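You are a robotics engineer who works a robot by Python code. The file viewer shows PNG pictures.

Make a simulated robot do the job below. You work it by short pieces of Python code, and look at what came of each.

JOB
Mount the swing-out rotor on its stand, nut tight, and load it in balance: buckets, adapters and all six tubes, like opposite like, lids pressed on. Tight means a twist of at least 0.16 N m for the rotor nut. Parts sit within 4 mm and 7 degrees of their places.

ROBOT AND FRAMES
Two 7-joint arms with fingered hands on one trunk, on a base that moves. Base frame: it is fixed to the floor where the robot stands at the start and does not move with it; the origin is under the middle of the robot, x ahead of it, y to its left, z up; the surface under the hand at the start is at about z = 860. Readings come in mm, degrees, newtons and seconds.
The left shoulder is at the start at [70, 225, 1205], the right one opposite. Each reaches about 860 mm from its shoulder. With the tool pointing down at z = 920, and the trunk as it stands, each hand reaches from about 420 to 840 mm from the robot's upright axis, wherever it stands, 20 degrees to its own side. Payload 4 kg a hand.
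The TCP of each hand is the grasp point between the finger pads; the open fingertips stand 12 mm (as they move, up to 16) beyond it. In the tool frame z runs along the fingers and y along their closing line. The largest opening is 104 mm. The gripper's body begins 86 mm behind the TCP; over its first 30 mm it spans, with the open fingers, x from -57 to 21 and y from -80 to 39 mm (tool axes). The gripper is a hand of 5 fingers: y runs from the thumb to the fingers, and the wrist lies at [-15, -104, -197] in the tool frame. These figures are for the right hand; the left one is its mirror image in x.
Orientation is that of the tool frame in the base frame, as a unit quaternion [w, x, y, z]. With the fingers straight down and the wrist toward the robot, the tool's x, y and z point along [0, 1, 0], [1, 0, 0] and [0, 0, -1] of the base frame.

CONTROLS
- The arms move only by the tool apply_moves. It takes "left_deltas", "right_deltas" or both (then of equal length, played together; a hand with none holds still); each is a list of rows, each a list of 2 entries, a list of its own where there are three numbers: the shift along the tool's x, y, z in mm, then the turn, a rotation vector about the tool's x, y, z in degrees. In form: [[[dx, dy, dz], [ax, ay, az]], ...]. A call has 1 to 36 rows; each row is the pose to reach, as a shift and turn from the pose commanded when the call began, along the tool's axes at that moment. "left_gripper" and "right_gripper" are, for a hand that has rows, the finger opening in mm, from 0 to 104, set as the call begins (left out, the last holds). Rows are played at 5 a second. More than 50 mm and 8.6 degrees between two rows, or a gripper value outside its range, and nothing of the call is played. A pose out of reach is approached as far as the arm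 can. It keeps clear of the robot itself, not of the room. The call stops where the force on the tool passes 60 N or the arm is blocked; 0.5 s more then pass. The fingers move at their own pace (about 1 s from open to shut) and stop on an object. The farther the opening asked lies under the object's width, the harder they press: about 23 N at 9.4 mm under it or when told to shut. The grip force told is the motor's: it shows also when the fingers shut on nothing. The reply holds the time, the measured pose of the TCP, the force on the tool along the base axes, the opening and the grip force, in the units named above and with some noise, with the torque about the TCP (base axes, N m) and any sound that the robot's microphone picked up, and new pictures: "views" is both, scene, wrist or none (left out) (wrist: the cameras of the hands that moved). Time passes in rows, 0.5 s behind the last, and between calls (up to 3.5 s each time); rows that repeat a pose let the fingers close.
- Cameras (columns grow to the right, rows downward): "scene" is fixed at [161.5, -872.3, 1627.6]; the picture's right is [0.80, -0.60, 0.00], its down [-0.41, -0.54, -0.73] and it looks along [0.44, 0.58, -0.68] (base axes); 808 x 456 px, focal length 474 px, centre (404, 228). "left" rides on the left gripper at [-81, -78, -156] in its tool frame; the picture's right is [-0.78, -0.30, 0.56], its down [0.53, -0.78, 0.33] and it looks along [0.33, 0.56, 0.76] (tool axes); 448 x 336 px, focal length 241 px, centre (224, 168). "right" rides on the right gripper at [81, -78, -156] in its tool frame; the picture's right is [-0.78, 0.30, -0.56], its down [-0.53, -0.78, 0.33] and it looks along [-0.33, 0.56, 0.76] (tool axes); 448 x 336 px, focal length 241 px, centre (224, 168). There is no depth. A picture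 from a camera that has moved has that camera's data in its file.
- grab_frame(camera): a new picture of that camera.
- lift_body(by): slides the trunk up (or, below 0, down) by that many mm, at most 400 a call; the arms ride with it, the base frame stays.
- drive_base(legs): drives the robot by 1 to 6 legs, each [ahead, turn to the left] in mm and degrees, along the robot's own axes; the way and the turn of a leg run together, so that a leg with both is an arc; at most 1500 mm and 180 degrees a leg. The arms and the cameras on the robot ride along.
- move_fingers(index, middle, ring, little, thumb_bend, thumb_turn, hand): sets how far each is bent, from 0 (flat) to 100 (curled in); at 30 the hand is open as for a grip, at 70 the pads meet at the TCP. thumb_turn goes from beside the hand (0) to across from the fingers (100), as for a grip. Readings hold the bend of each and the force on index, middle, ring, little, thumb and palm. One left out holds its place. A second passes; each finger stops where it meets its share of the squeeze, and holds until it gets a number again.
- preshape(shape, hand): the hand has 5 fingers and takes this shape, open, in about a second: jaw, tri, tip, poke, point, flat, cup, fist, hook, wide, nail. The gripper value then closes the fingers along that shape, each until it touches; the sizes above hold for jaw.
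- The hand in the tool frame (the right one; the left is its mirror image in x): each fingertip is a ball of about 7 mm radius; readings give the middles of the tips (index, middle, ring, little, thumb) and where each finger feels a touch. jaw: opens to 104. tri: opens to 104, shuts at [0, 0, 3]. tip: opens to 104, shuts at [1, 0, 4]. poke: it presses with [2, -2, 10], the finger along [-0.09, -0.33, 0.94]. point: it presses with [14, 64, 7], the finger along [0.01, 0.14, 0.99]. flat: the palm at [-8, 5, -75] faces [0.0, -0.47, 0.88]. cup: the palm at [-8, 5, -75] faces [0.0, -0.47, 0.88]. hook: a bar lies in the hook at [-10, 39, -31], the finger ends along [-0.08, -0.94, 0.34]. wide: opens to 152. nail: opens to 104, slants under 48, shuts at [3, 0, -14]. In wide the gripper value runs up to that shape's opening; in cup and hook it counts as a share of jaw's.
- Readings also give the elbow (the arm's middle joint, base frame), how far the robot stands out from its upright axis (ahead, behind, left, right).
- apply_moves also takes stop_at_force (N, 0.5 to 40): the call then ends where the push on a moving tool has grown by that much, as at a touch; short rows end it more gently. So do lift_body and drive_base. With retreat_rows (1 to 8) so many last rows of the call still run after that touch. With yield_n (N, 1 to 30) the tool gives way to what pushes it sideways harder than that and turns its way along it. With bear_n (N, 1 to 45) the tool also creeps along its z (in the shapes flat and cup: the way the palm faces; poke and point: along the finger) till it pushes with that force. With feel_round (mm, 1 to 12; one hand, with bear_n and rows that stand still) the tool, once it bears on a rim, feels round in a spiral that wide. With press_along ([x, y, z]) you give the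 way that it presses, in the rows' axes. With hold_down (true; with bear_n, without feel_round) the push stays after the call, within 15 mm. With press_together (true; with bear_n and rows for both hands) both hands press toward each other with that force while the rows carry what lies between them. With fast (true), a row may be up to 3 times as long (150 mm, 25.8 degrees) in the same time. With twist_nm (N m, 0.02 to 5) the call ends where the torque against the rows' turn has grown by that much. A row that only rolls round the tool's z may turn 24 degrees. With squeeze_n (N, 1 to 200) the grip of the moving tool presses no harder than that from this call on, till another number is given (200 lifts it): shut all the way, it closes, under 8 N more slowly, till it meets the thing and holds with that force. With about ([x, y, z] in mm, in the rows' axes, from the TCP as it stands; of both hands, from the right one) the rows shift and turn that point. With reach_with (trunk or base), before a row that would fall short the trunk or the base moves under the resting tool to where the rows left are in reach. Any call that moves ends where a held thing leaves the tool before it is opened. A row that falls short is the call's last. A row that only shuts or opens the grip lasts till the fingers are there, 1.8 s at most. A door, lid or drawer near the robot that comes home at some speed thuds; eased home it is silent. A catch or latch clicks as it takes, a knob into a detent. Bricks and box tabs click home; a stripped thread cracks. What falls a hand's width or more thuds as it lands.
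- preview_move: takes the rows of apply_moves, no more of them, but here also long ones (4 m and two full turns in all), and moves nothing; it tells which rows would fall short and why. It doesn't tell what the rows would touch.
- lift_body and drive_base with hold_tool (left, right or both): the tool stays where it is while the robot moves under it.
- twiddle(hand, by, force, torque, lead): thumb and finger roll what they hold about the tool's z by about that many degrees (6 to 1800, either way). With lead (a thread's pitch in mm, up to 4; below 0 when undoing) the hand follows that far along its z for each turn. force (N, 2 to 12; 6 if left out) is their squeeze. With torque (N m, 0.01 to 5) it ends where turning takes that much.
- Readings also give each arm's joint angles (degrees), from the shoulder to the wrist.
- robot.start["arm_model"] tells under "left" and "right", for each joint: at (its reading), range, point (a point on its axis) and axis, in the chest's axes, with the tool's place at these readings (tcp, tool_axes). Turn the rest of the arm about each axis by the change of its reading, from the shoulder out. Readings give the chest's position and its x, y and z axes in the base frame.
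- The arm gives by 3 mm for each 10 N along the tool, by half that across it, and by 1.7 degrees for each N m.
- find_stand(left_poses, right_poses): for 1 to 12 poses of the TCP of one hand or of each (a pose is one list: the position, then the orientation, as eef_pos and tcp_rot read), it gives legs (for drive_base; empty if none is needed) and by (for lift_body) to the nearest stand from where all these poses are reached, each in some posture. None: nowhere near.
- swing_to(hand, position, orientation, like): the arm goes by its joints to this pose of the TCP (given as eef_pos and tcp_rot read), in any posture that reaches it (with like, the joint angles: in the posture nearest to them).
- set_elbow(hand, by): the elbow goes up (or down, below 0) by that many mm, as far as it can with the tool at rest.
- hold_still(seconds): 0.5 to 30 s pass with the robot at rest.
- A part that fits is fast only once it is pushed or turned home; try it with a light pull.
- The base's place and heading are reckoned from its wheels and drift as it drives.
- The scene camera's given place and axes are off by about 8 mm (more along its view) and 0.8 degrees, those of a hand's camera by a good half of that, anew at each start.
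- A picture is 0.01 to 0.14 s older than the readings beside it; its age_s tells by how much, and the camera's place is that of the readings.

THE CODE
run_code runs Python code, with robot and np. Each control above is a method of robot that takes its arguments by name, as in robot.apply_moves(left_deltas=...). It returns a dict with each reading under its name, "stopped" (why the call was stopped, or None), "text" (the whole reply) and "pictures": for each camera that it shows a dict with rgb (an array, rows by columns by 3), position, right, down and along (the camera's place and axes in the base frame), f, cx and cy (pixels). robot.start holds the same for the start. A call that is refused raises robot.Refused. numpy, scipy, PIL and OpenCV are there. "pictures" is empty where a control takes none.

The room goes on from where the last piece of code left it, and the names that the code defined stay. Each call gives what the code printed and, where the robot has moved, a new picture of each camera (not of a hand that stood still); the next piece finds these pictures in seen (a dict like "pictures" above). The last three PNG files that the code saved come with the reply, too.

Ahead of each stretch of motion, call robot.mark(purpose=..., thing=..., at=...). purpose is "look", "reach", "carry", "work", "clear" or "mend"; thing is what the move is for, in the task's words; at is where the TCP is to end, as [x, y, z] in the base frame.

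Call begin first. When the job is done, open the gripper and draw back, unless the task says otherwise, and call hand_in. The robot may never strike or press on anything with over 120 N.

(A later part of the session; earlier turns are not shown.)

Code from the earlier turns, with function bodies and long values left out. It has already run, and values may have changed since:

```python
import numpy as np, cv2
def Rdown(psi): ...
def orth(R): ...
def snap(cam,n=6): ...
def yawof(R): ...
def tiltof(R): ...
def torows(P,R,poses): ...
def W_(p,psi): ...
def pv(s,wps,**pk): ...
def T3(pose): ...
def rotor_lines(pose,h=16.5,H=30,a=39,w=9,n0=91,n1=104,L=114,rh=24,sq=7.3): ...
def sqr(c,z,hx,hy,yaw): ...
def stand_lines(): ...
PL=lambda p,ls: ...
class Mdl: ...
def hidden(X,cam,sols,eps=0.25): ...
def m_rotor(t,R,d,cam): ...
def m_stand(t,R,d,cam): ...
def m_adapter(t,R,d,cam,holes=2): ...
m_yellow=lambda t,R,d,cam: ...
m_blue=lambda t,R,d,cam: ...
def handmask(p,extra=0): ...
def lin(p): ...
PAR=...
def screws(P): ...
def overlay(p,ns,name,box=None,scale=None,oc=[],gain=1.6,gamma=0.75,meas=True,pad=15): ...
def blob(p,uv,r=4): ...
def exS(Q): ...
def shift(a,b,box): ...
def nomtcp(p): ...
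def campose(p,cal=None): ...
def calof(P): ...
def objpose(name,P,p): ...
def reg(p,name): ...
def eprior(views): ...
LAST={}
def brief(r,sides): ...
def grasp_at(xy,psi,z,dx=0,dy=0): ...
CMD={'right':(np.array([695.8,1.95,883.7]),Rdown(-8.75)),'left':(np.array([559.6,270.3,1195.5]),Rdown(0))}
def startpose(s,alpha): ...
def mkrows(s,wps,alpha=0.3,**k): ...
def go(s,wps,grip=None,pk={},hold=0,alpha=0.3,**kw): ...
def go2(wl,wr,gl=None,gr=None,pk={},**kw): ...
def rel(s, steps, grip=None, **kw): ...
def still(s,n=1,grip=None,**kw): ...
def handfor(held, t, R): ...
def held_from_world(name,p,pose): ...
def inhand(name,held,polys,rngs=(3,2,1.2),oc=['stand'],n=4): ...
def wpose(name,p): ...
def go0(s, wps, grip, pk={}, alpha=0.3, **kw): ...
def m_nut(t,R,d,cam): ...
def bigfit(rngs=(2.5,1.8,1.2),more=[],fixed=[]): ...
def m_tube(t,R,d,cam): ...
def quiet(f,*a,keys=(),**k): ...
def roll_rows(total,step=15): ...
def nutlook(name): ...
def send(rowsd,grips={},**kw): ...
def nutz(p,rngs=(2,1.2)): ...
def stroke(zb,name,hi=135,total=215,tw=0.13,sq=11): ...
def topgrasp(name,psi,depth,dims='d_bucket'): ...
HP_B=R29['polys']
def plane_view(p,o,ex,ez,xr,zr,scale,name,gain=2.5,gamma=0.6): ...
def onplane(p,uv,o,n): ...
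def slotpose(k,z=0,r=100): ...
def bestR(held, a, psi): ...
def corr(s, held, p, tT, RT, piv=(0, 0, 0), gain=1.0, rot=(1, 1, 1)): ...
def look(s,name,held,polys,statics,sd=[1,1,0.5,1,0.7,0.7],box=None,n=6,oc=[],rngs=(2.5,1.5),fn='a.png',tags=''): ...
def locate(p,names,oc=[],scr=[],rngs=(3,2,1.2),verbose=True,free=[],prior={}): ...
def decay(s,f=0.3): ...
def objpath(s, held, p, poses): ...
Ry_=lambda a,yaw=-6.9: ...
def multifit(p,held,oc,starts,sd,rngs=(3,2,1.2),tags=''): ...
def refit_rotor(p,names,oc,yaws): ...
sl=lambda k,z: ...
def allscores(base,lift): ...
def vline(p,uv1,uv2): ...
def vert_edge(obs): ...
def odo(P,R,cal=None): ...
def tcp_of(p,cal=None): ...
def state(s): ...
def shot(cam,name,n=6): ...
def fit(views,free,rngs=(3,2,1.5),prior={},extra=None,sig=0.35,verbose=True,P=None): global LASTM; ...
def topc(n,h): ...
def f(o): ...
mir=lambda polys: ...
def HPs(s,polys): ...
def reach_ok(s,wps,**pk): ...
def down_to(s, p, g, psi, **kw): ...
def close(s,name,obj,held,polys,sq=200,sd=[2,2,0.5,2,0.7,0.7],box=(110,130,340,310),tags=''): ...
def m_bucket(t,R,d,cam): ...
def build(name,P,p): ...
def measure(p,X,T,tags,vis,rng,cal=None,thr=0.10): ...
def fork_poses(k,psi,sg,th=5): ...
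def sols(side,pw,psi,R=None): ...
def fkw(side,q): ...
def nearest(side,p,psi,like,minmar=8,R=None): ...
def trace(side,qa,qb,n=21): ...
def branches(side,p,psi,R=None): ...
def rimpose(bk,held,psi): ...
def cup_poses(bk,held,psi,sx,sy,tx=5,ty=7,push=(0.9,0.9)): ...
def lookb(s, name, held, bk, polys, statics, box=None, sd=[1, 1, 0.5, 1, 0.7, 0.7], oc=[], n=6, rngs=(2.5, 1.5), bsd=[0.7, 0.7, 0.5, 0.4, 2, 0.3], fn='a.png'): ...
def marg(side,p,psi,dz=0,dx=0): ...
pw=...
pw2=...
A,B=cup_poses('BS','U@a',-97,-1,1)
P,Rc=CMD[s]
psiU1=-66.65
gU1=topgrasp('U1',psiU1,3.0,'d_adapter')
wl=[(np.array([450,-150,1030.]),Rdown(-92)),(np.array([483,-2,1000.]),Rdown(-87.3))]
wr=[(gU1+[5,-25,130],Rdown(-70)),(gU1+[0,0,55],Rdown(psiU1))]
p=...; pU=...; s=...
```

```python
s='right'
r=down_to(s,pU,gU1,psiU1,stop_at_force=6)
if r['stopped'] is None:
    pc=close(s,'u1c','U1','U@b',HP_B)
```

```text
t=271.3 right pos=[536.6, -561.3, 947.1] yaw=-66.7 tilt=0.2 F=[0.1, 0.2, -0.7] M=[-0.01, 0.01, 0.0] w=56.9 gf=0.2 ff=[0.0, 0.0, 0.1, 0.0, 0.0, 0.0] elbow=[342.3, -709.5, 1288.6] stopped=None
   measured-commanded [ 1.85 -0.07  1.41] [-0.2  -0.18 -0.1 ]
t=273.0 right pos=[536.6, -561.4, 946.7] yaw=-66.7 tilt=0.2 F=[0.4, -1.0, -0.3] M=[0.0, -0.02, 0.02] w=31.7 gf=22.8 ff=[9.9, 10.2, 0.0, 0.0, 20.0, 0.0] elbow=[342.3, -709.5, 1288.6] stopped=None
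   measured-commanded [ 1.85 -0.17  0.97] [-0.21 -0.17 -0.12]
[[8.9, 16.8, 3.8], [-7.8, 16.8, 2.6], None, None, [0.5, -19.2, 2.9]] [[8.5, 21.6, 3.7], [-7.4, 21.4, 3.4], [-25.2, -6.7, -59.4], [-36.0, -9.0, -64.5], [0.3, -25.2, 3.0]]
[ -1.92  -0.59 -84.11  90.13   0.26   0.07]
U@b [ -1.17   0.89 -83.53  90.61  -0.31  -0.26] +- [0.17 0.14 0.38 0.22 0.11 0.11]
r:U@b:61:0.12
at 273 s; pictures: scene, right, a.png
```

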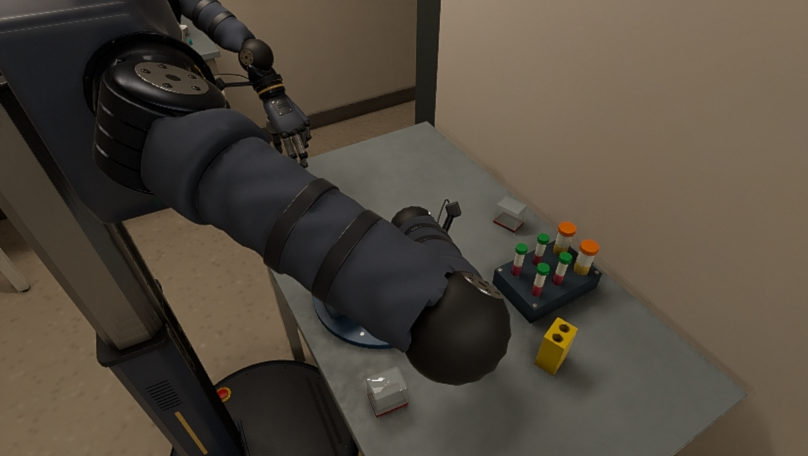

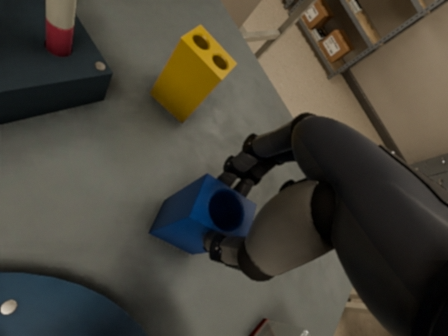

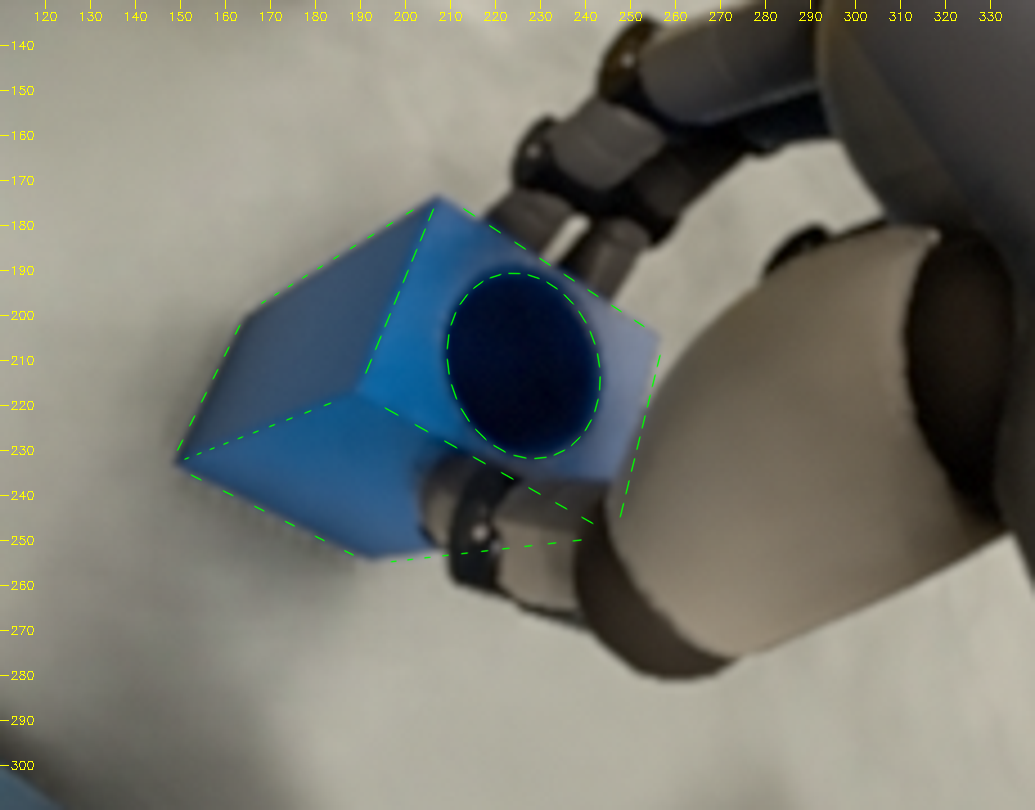

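```python
s='right'
PAR['BN'][:2]=slotpose('N')[0][:2]; PAR['BN'][3]=90+PAR['rotorS'][3]
A,B=cup_poses('BN','U@b',-7,1,1)
hv=handfor('U@b',A[0][0]+[0,0,6],A[0][1]); print(hv[0])
P,Rc=CMD[s]
wps=[(P+[0,0,40],Rc),(P+[25,60,108],Rdown(-48)),(hv[0]+[-5,-30,10],hv[1]),hv]
robot.mark(purpose='carry',thing='blue adapter',at=[float(x) for x in handfor('U@b',*B[-1])[0]])
if reach_ok(s,wps+[handfor('U@b',*B[-1])]):
    go(s,wps)
    pw=lookb(s,'u1n','U@b','BN',HPs(s,HP_B),['rotorS','BW','YW'],oc=['BE','BS'],box=(70,150,270,336))
```

```text
[ 591.88 -347.2  1049.  ]
t=275.9 right pos=[592.7, -348.1, 1047.3] yaw=-7.3 tilt=8.4 F=[-0.5, -0.5, -1.4] M=[-0.02, -0.03, -0.04] w=29.5 gf=22.7 ff=[10.8, 10.2, 0.1, 0.0, 21.2, 0.0] elbow=[458.9, -627.8, 1311.5] stopped=None
   measured-commanded [-0.8  -0.6  -1.18] [-0.11  0.03  0.2 ]
U@b [ -1.1    1.49 -85.79  90.14   0.13  -0.87] +- [0.17 0.14 0.3  0.17 0.11 0.11]
BN [ 598.48 -352.78  877.41   83.1    -0.06    0.24] +- [0.27 0.35 0.45 0.27 0.23 0.23]
r:U@b:72:0.17 r:BN:33:0.15
   e [-0.31  0.    0.31  0.04  0.02 -0.14] rotor -6.78 
   held from rim centre (own axes) [-2.8   0.03 11.02] turn [-6.47  4.39 -0.59]
at 276 s; pictures: scene, right, a.png
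```

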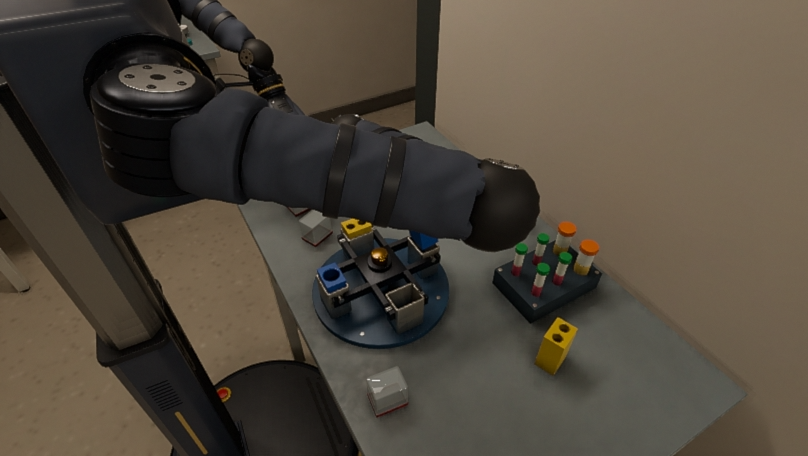

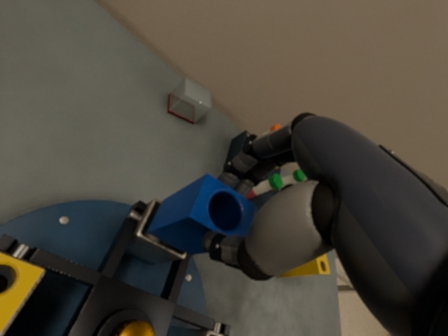

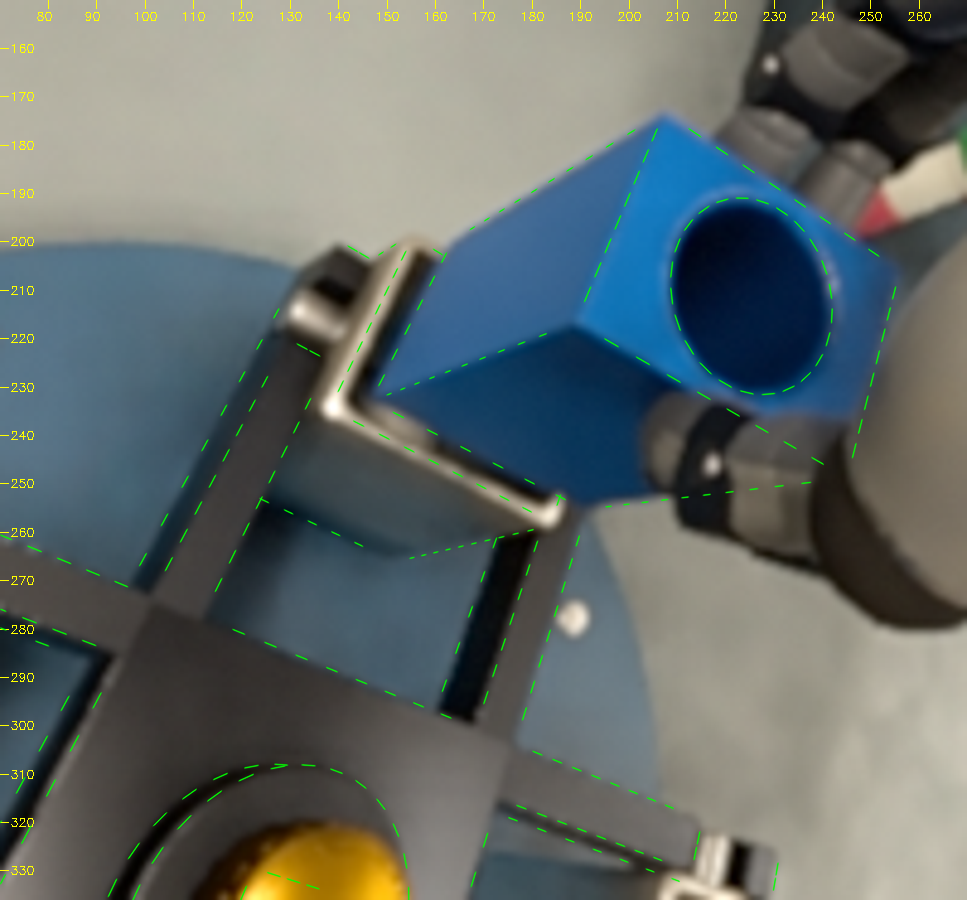

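```python
s='right'
A,B=cup_poses('BN','U@b',-7,1,1)
go(s,objpath(s,'U@b',pw,A),pk=dict(v=5,w=2,blend=2),alpha=0,stop_at_force=3)
pw2=lookb(s,'u1n2','U@b','BN',HPs(s,HP_B),['rotorS','BW','YW'],oc=['BE','BS'],box=(110,180,220,280),bsd=[0.4,0.4,0.3,0.3,1,0.2])
```

```text
t=277.2 right pos=[594.9, -343.7, 1039.7] yaw=-6.7 tilt=8.8 F=[-0.1, 0.3, -1.0] M=[0.02, -0.02, -0.02] w=29.5 gf=22.9 ff=[10.8, 10.2, 0.0, 0.0, 21.1, 0.0] elbow=[462.4, -625.6, 1304.0] stopped=None
   measured-commanded [0.77 0.54 0.08] [0.28 0.11 0.06]
U@b [ -0.62   0.97 -86.25  90.2    0.06  -0.68] +- [0.18 0.18 0.3  0.17 0.11 0.13]
BN [ 598.31 -352.61  877.28   83.2     0.02    0.27] +- [0.22 0.16 0.28 0.23 0.19 0.12]
r:U@b:69:0.12 r:BN:37:0.07
   e [-0.3  -0.46 -0.09  0.09 -0.01 -0.09] rotor -6.71 
   held from rim centre (own axes) [-0.76 -3.43  2.47] turn [-6.95  4.77 -0.16]
at 277 s; pictures: scene, right, a.png
```

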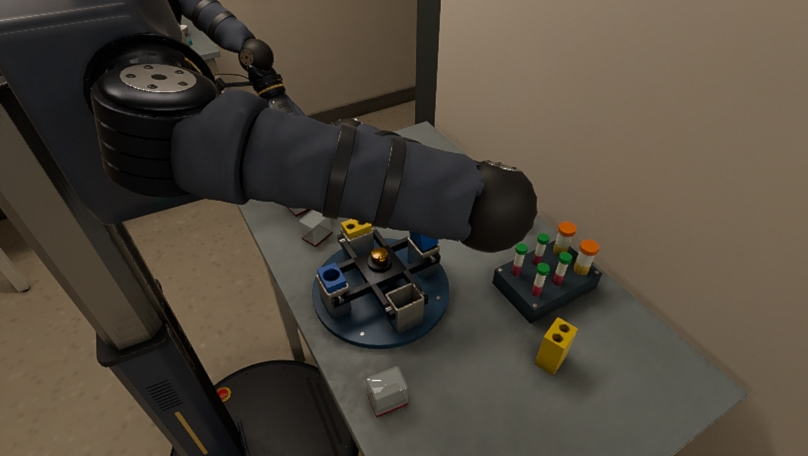

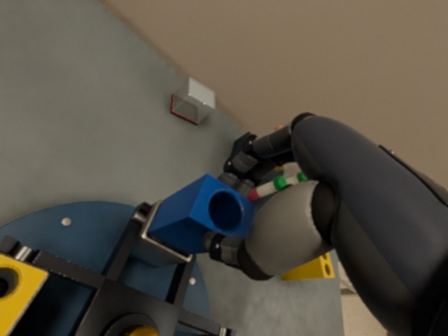

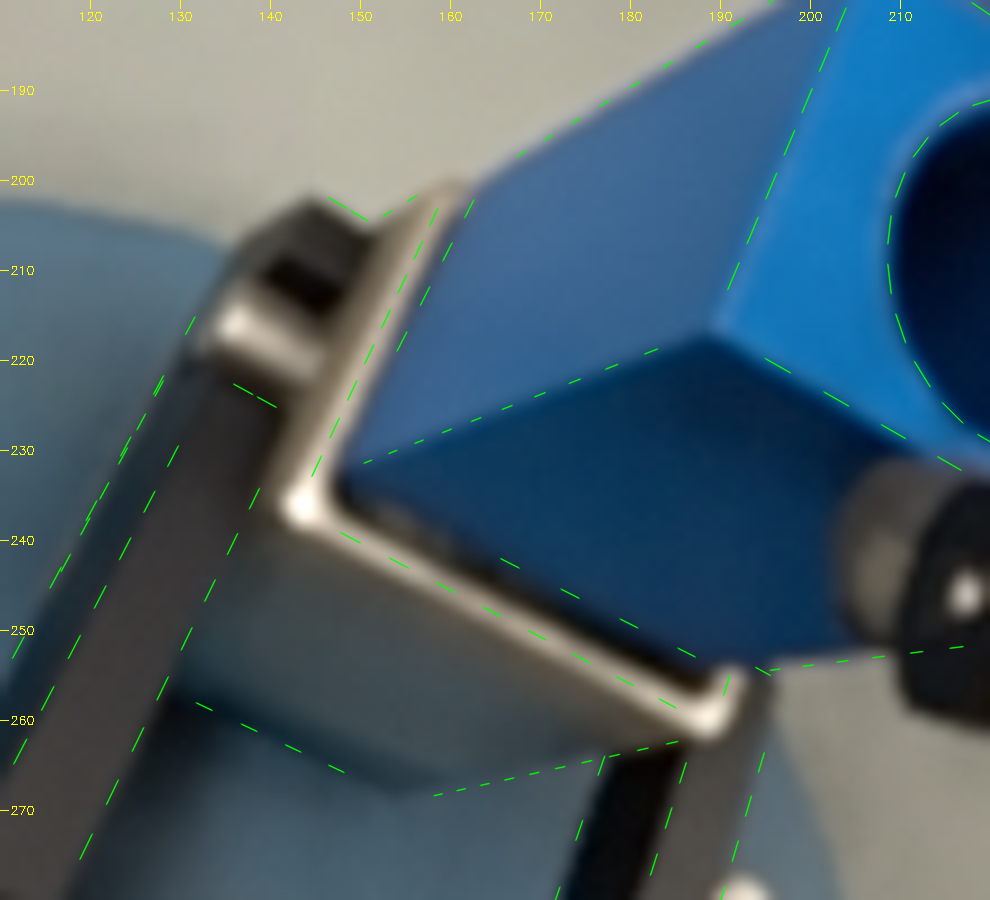

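```python
s='right'
A,B=cup_poses('BN','U@b',-7,1,1)
B[-1]=(B[-1][0]+[0,0,3.0],B[-1][1])
r=go(s,objpath(s,'U@b',pw2,B),pk=dict(v=4.5,w=1.5,blend=0.6),alpha=0,stop_at_force=4)
pw3=lookb(s,'u1n3','U@b','BN',HPs(s,HP_B),['rotorS'],oc=['BE','BS','BW','YW'],box=(100,130,290,310))
```

```text
t=281.8 right pos=[603.1, -352.6, 967.8] yaw=-7.0 tilt=1.1 F=[0.6, 0.4, 0.1] M=[-0.01, 0.01, -0.01] w=29.5 gf=22.8 ff=[10.7, 10.6, 0.0, 0.0, 21.2, 0.1] elbow=[443.0, -635.0, 1280.3] stopped=None
   measured-commanded [ 1.88 -0.63  1.02] [-0.1  -0.16  0.04]
U@b [ -0.97   0.77 -86.42  90.41   0.22  -0.52] +- [0.61 0.56 0.36 0.32 0.36 0.34]
BN [ 598.01 -352.09  877.07   83.18    0.15    0.21] +- [0.24 0.35 0.47 0.3  0.21 0.24]
r:U@b:41:0.16 r:BN:19:0.04
   e [-0.96  0.24  0.63  0.01  0.03 -0.01] rotor -6.61 
   held from rim centre (own axes) [ -1.67  -0.77 -69.29] turn [-0.13  0.6   0.28]
at 282 s; pictures: scene, right, a.png
```

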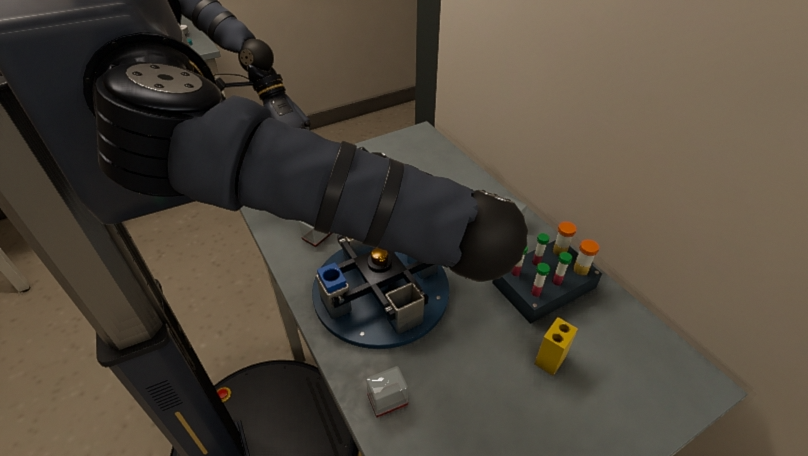

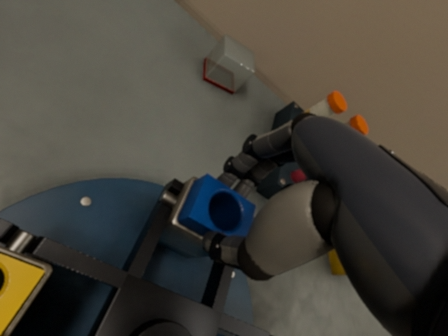

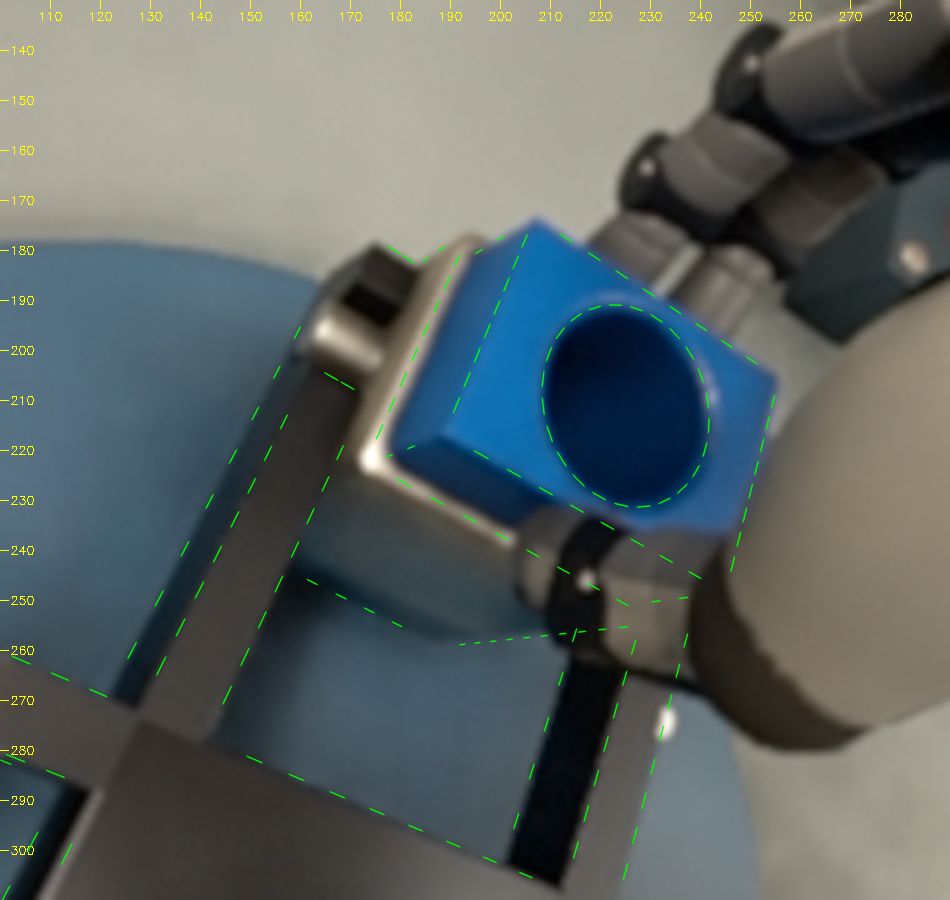

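```python
s='right'
P,Rc=CMD[s]
psiY2=103.66; gY2=topgrasp('Y2',psiY2,3.6,'d_adapter')
wps=[(np.array([620,-500,1030.]),Rdown(48)),(gY2+[0,0,55],Rdown(psiY2))]
ok=reach_ok(s,[(P+[0,0,50],Rdown(-7))]+wps+[(gY2,Rdown(psiY2))],w=8.4); print(ok)
if ok:
    robot.mark(purpose='clear',thing='blue adapter',at=[float(x) for x in P+[0,0,48]])
    go0(s,[(P+[0,0,48],Rdown(-7))],58,alpha=0)
    PAR['UN']=np.array([*(T3(PAR['BN'])[0][:2]),880.5,PAR['BN'][3],0,0])
    p=shot(s,'afterU1',6); p['polys']=HPs(s,HP_B)
    locate(p,['rotorS','BW','YW'],oc=['BE','BN','BS','UN'],verbose=False)
    fit([(p,['UN','BN'],['rotorS'])],['UN','BN'],prior={k:(None,np.array([1,1,1,1,2,0.5])) for k in ('UN','BN')},rngs=(2.5,1.5)); print(PAR['rotorS'])
    overlay(p,['BN','UN','rotorS'],'a.png',box=(80,140,280,330),scale=4)
    robot.mark(purpose='reach',thing='yellow adapter',at=[float(x) for x in gY2])
    go(s,wps,pk=dict(blend=60))
    p=shot(s,'y2a',6); p['polys']=HPs(s,HP_B)
    locate(p,['Y2']); overlay(p,['Y2'],'b.png',box=(100,130,300,310),scale=5); pY2=p; print(LAST['r']['right_joint angles'],LAST['r']['chest position'])
```

```text
True
t=284.3 right pos=[602.4, -350.0, 1015.5] yaw=-7.1 tilt=0.4 F=[0.5, 0.0, 0.0] M=[0.03, 0.0, 0.0] w=57.6 gf=0.1 ff=[0.0, 0.0, 0.0, 0.1, 0.1, 0.1] elbow=[444.3, -641.9, 1311.4] stopped=None
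   measured-commanded [ 2.08  1.73 -0.13] [-0.12  0.18 -0.05]
UN [ 598.16 -352.32  879.42   82.82    0.21   -0.29] +- [0.76 0.59 0.52 0.36 0.46 0.32]
BN [ 598.06 -352.12  876.28   83.19    0.4    -0.19] +- [0.23 0.46 0.82 0.35 0.2  0.31]
r:UN:48:0.16 r:BN:31:0.08
[ 498.8  -341.3   922.9    -6.84    0.      0.  ]
t=288.8 right pos=[655.5, -659.7, 999.8] yaw=103.4 tilt=0.3 F=[0.4, -0.6, -0.1] M=[0.03, 0.03, 0.01] w=57.6 gf=0.0 ff=[0.1, 0.0, 0.0, 0.1, 0.0, 0.1] elbow=[424.1, -667.4, 1318.7] stopped=None
   measured-commanded [ 0.55 -0.3  -0.76] [ 0.27  0.01 -0.25]
e_y2a [-0.85 -0.22 -0.37 -0.03  0.03 -0.  ] +- [0.19 0.29 0.51 0.09 0.09 0.1 ]
r:Y2:82:0.21
[77.4, 43.0, -108.5, 39.7, 137.9, -86.2, -126.7] [185.8, -182.4, 1380.8]
at 289 s; pictures: scene, right, a.png, b.png
```

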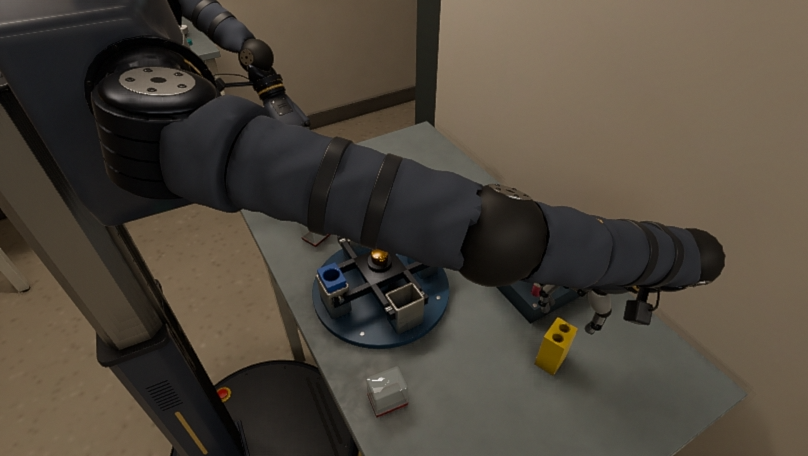

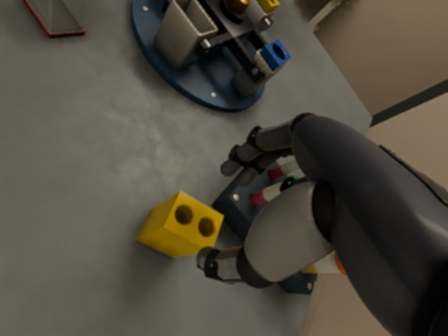

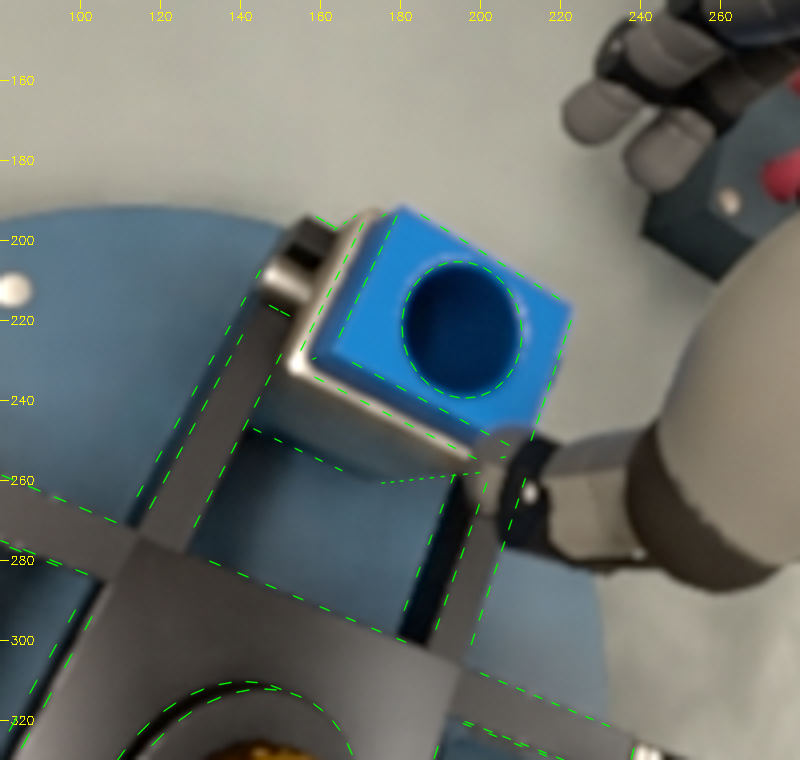

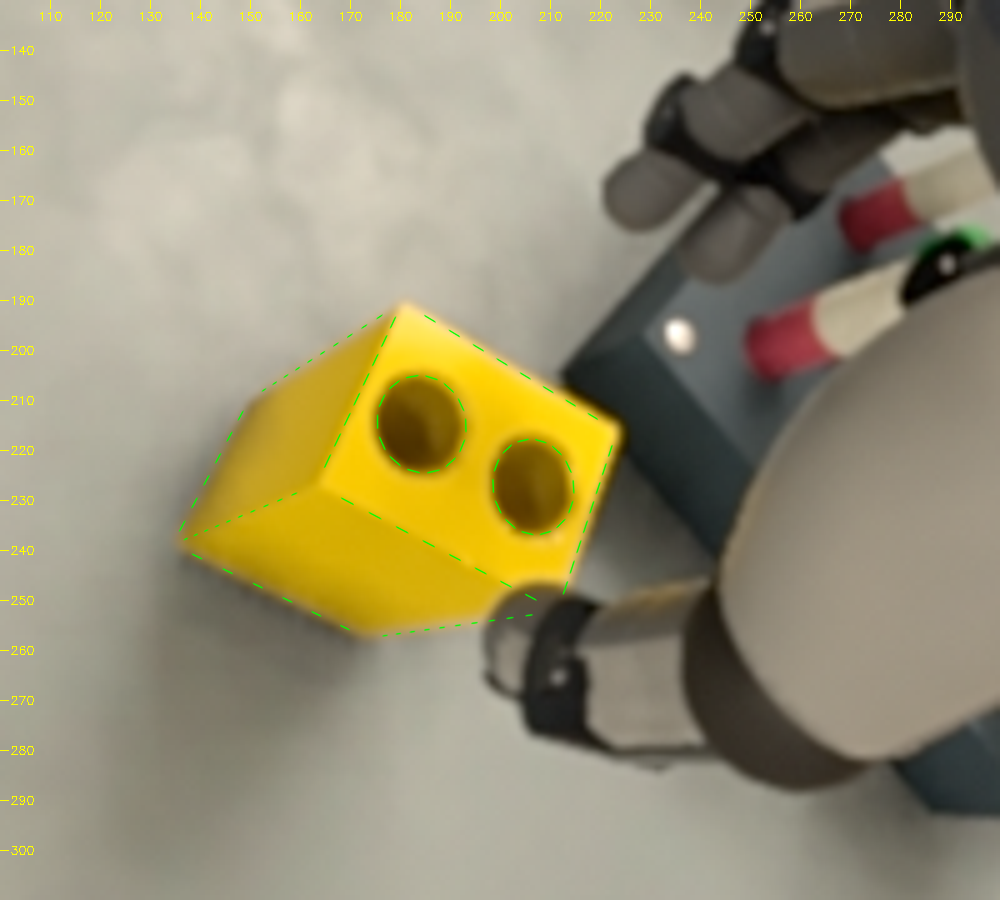

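```python
s='right'
r=down_to(s,pY2,gY2+[0,0,-0.5],psiY2,stop_at_force=6)
if r['stopped'] is None:
    pc=close(s,'y2c','Y2','Y@b',HP_B)
```

```text
t=291.5 right pos=[657.0, -657.3, 945.7] yaw=103.7 tilt=0.2 F=[0.1, -0.1, -0.3] M=[0.01, -0.01, 0.01] w=57.6 gf=0.0 ff=[0.0, 0.1, 0.0, 0.1, 0.0, 0.0] elbow=[448.9, -622.6, 1277.1] stopped=None
   measured-commanded [ 1.93  0.82 -1.36] [0.08 0.12 0.02]
t=293.5 right pos=[656.7, -657.7, 945.3] yaw=103.7 tilt=0.1 F=[-0.7, -0.2, -0.1] M=[-0.02, 0.01, 0.01] w=28.5 gf=23.0 ff=[11.1, 11.5, 0.0, 0.0, 22.7, 0.0] elbow=[448.9, -622.6, 1277.1] stopped=None
   measured-commanded [ 1.58  0.41 -1.73] [ 0.02  0.1  -0.01]
[[8.2, 17.1, 3.8], [-8.9, 16.7, 3.7], None, None, [1.0, -20.9, 3.2]] [[7.6, 20.8, 4.3], [-9.3, 22.0, 4.4], [-25.6, -6.1, -62.2], [-36.2, -7.7, -68.1], [-0.1, -25.6, 2.2]]
[ -0.39   1.78 -82.36  90.01   0.05   0.1 ]
Y@b [ -1.1    1.07 -83.02  89.47  -0.56  -0.1 ] +- [0.17 0.19 0.4  0.29 0.13 0.13]
r:Y@b:57:0.21
at 294 s; pictures: scene, right, a.png
```

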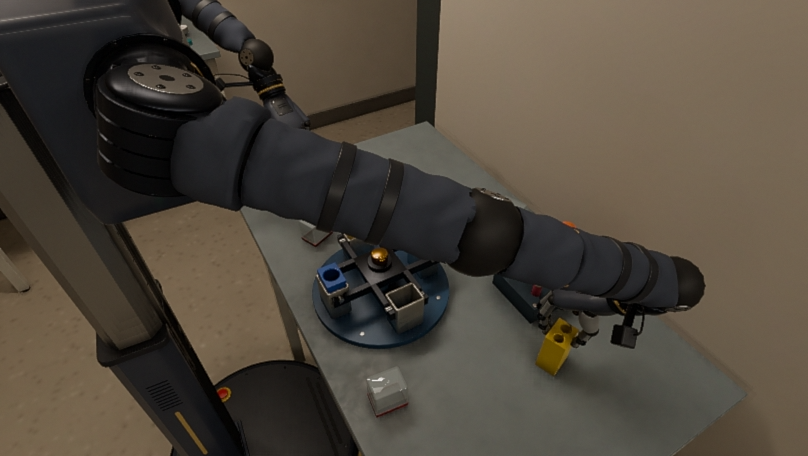

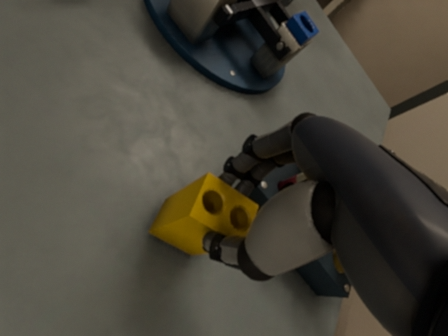

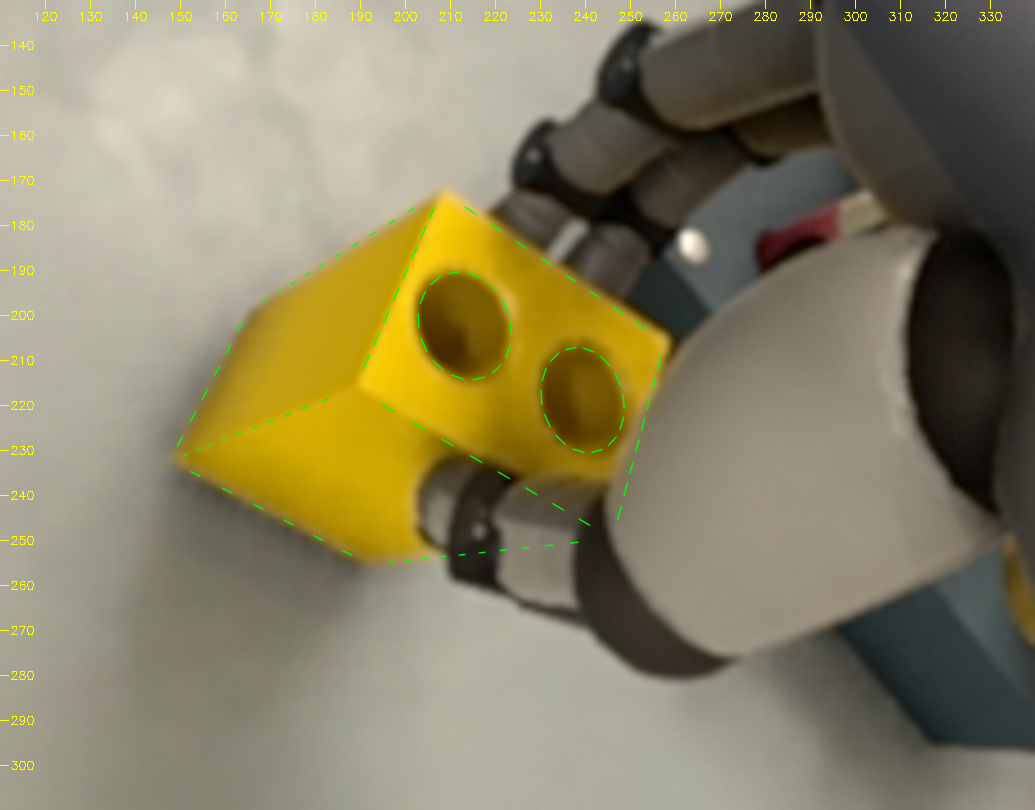

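```python
s='right'
PAR['BE'][:2]=slotpose('E')[0][:2]; PAR['BE'][2]=877.4; PAR['BE'][3]=PAR['rotorS'][3]; PAR['BE'][4:]=0
A,B=cup_poses('BE','Y@b',83,1,1)
hv=handfor('Y@b',A[0][0]+[0,0,6],A[0][1]); print(hv[0])
P,Rc=CMD[s]
wps=[(P+[-2,0,40],Rc),(P+[-70,70,100],Rdown(96)),(hv[0]+[20,-28,10],hv[1]),hv]
robot.mark(purpose='carry',thing='yellow adapter',at=[float(x) for x in handfor('Y@b',*B[-1])[0]])
if reach_ok(s,wps+[handfor('Y@b',*B[-1])]):
    go(s,wps)
    pw=lookb(s,'y2e','Y@b','BE',HPs(s,HP_B),['rotorS','BS','US','BW','YW'],oc=['BN','UN'],box=(50,60,270,300))
```

```text
[ 481.31 -446.67 1048.24]
t=295.9 right pos=[481.5, -449.1, 1048.1] yaw=84.0 tilt=8.1 F=[-0.5, -0.4, -0.8] M=[-0.01, -0.03, 0.03] w=27.9 gf=22.5 ff=[10.8, 11.3, 0.0, 0.0, 22.5, 0.0] elbow=[243.1, -744.4, 1365.5] stopped=None
   measured-commanded [-1.94 -2.37 -0.76] [-0.08  0.12  0.05]
Y@b [ -1.6    1.62 -83.62  89.23  -0.12  -0.62] +- [0.17 0.14 0.37 0.16 0.12 0.11]
BE [ 485.45 -440.2   877.22   -6.6     0.21    0.46] +- [0.21 0.18 0.45 0.25 0.15 0.14]
r:Y@b:69:0.18 r:BE:39:0.10
   e [ 1.15  1.17 -0.    0.08 -0.03 -0.01] rotor -6.69 
   held from rim centre (own axes) [-0.63  0.36 13.12] turn [-6.55  4.42 -0.43]
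at 296 s; pictures: scene, right, a.png
```

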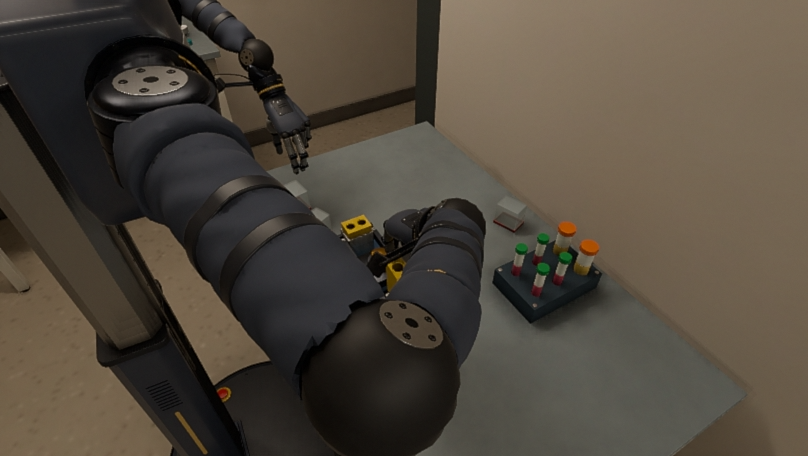

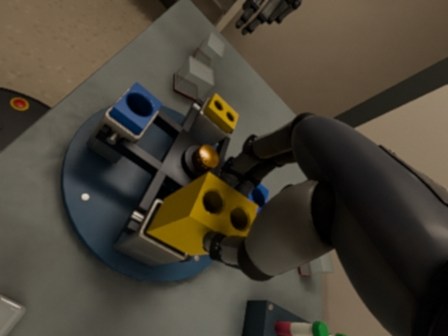

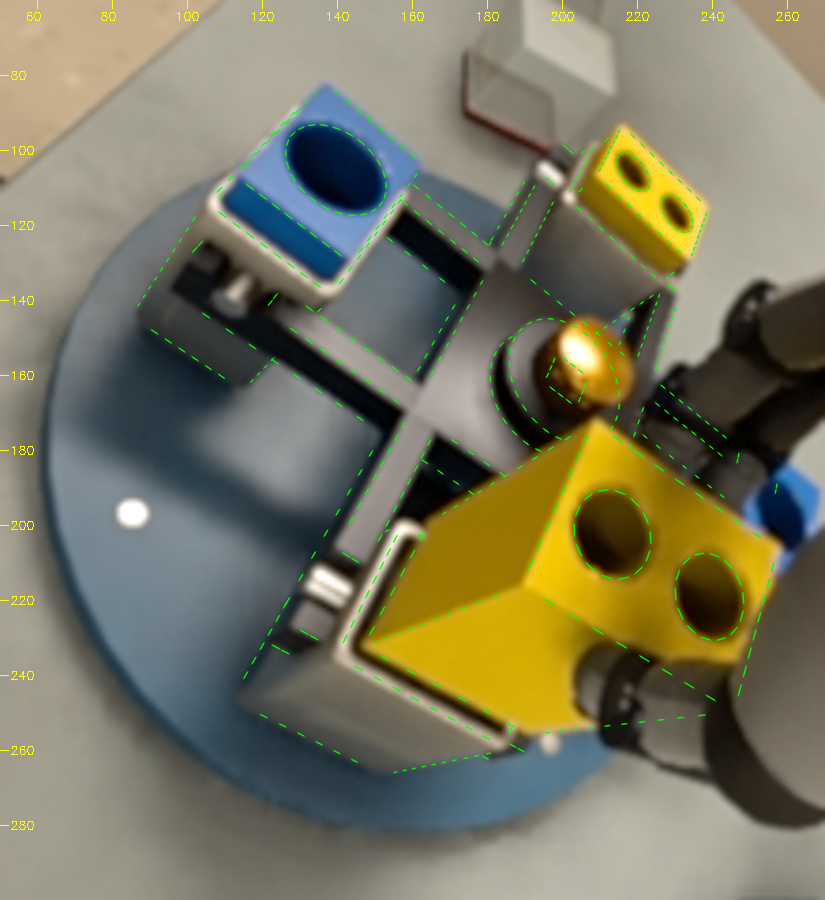

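```python
s='right'
A,B=cup_poses('BE','Y@b',83,1,1)
go(s,objpath(s,'Y@b',pw,A),pk=dict(v=5,w=2,blend=2),alpha=0,stop_at_force=3)
pw2=lookb(s,'y2e2','Y@b','BE',HPs(s,HP_B),['rotorS','BS','US','BW','YW'],oc=['BN','UN'],box=(110,180,220,280),bsd=[0.4,0.4,0.3,0.3,1,0.2])
```

```text
t=297.4 right pos=[484.4, -445.6, 1035.0] yaw=84.7 tilt=9.1 F=[0.4, 0.4, -0.7] M=[0.03, 0.03, -0.01] w=27.9 gf=22.8 ff=[10.7, 11.2, 0.1, 0.0, 22.4, 0.0] elbow=[251.0, -745.7, 1361.5] stopped=None
   measured-commanded [ 0.32 -0.79 -1.48] [-0.01 -0.06  0.22]
Y@b [ -1.29   1.55 -84.23  89.44  -0.1   -0.73] +- [0.22 0.21 0.36 0.16 0.15 0.14]
BE [ 485.5  -440.1   877.12   -6.51    0.28    0.54] +- [0.16 0.15 0.29 0.22 0.14 0.12]
r:Y@b:59:0.18 r:BE:38:0.13
   e [ 0.97  0.55  0.27  0.04 -0.01 -0.03] rotor -6.63 
   held from rim centre (own axes) [-3.63 -3.13  1.01] turn [-7.02  5.05  0.27]
at 297 s; pictures: scene, right, a.png
```

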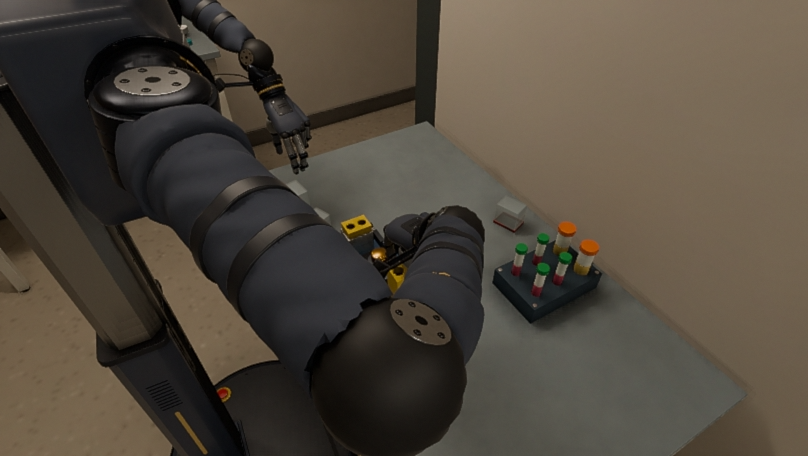

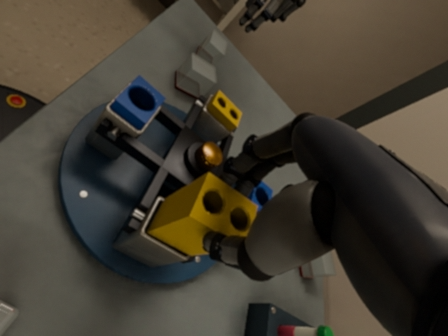

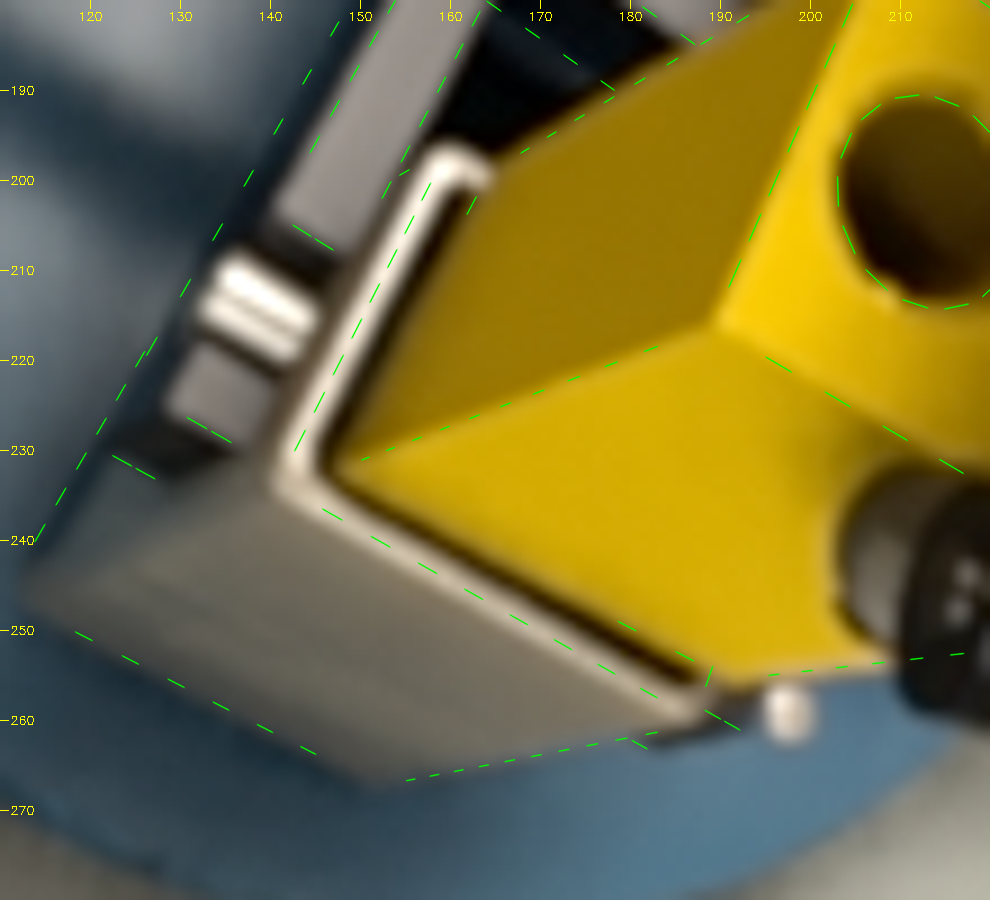

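```python
s='right'
A,B=cup_poses('BE','Y@b',83,1,1)
B[-1]=(B[-1][0]+[0,0,3.3],B[-1][1])
r=go(s,objpath(s,'Y@b',pw2,B),pk=dict(v=4.5,w=1.5,blend=0.6),alpha=0,stop_at_force=4)
pw3=lookb(s,'y2e3','Y@b','BE',HPs(s,HP_B),['rotorS','BS','US'],oc=['BN','UN','BW','YW'],box=(100,130,290,310))
```

```text
t=302.0 right pos=[489.1, -439.3, 966.3] yaw=83.9 tilt=0.9 F=[0.6, -0.5, -0.8] M=[0.0, 0.03, -0.01] w=27.8 gf=23.5 ff=[11.0, 11.3, 0.1, 0.1, 22.5, 0.0] elbow=[317.6, -729.7, 1340.9] stopped=None
   measured-commanded [ 1.1   0.23 -0.9 ] [-0.01 -0.09  0.04]
Y@b [ -0.66   2.1  -84.85  90.02  -0.31  -1.21] +- [0.66 0.63 0.39 0.3  0.4  0.37]
BE [ 485.36 -440.59  877.04   -6.49    0.31    0.56] +- [0.19 0.15 0.48 0.26 0.15 0.13]
r:Y@b:38:0.21 r:BE:26:0.05
   e [ 0.25 -0.05 -0.25  0.04 -0.16  0.23] rotor -6.63 
   held from rim centre (own axes) [  0.18  -1.64 -71.2 ] turn [-0.22 -0.29  0.65]
at 302 s; pictures: scene, right, a.png
```

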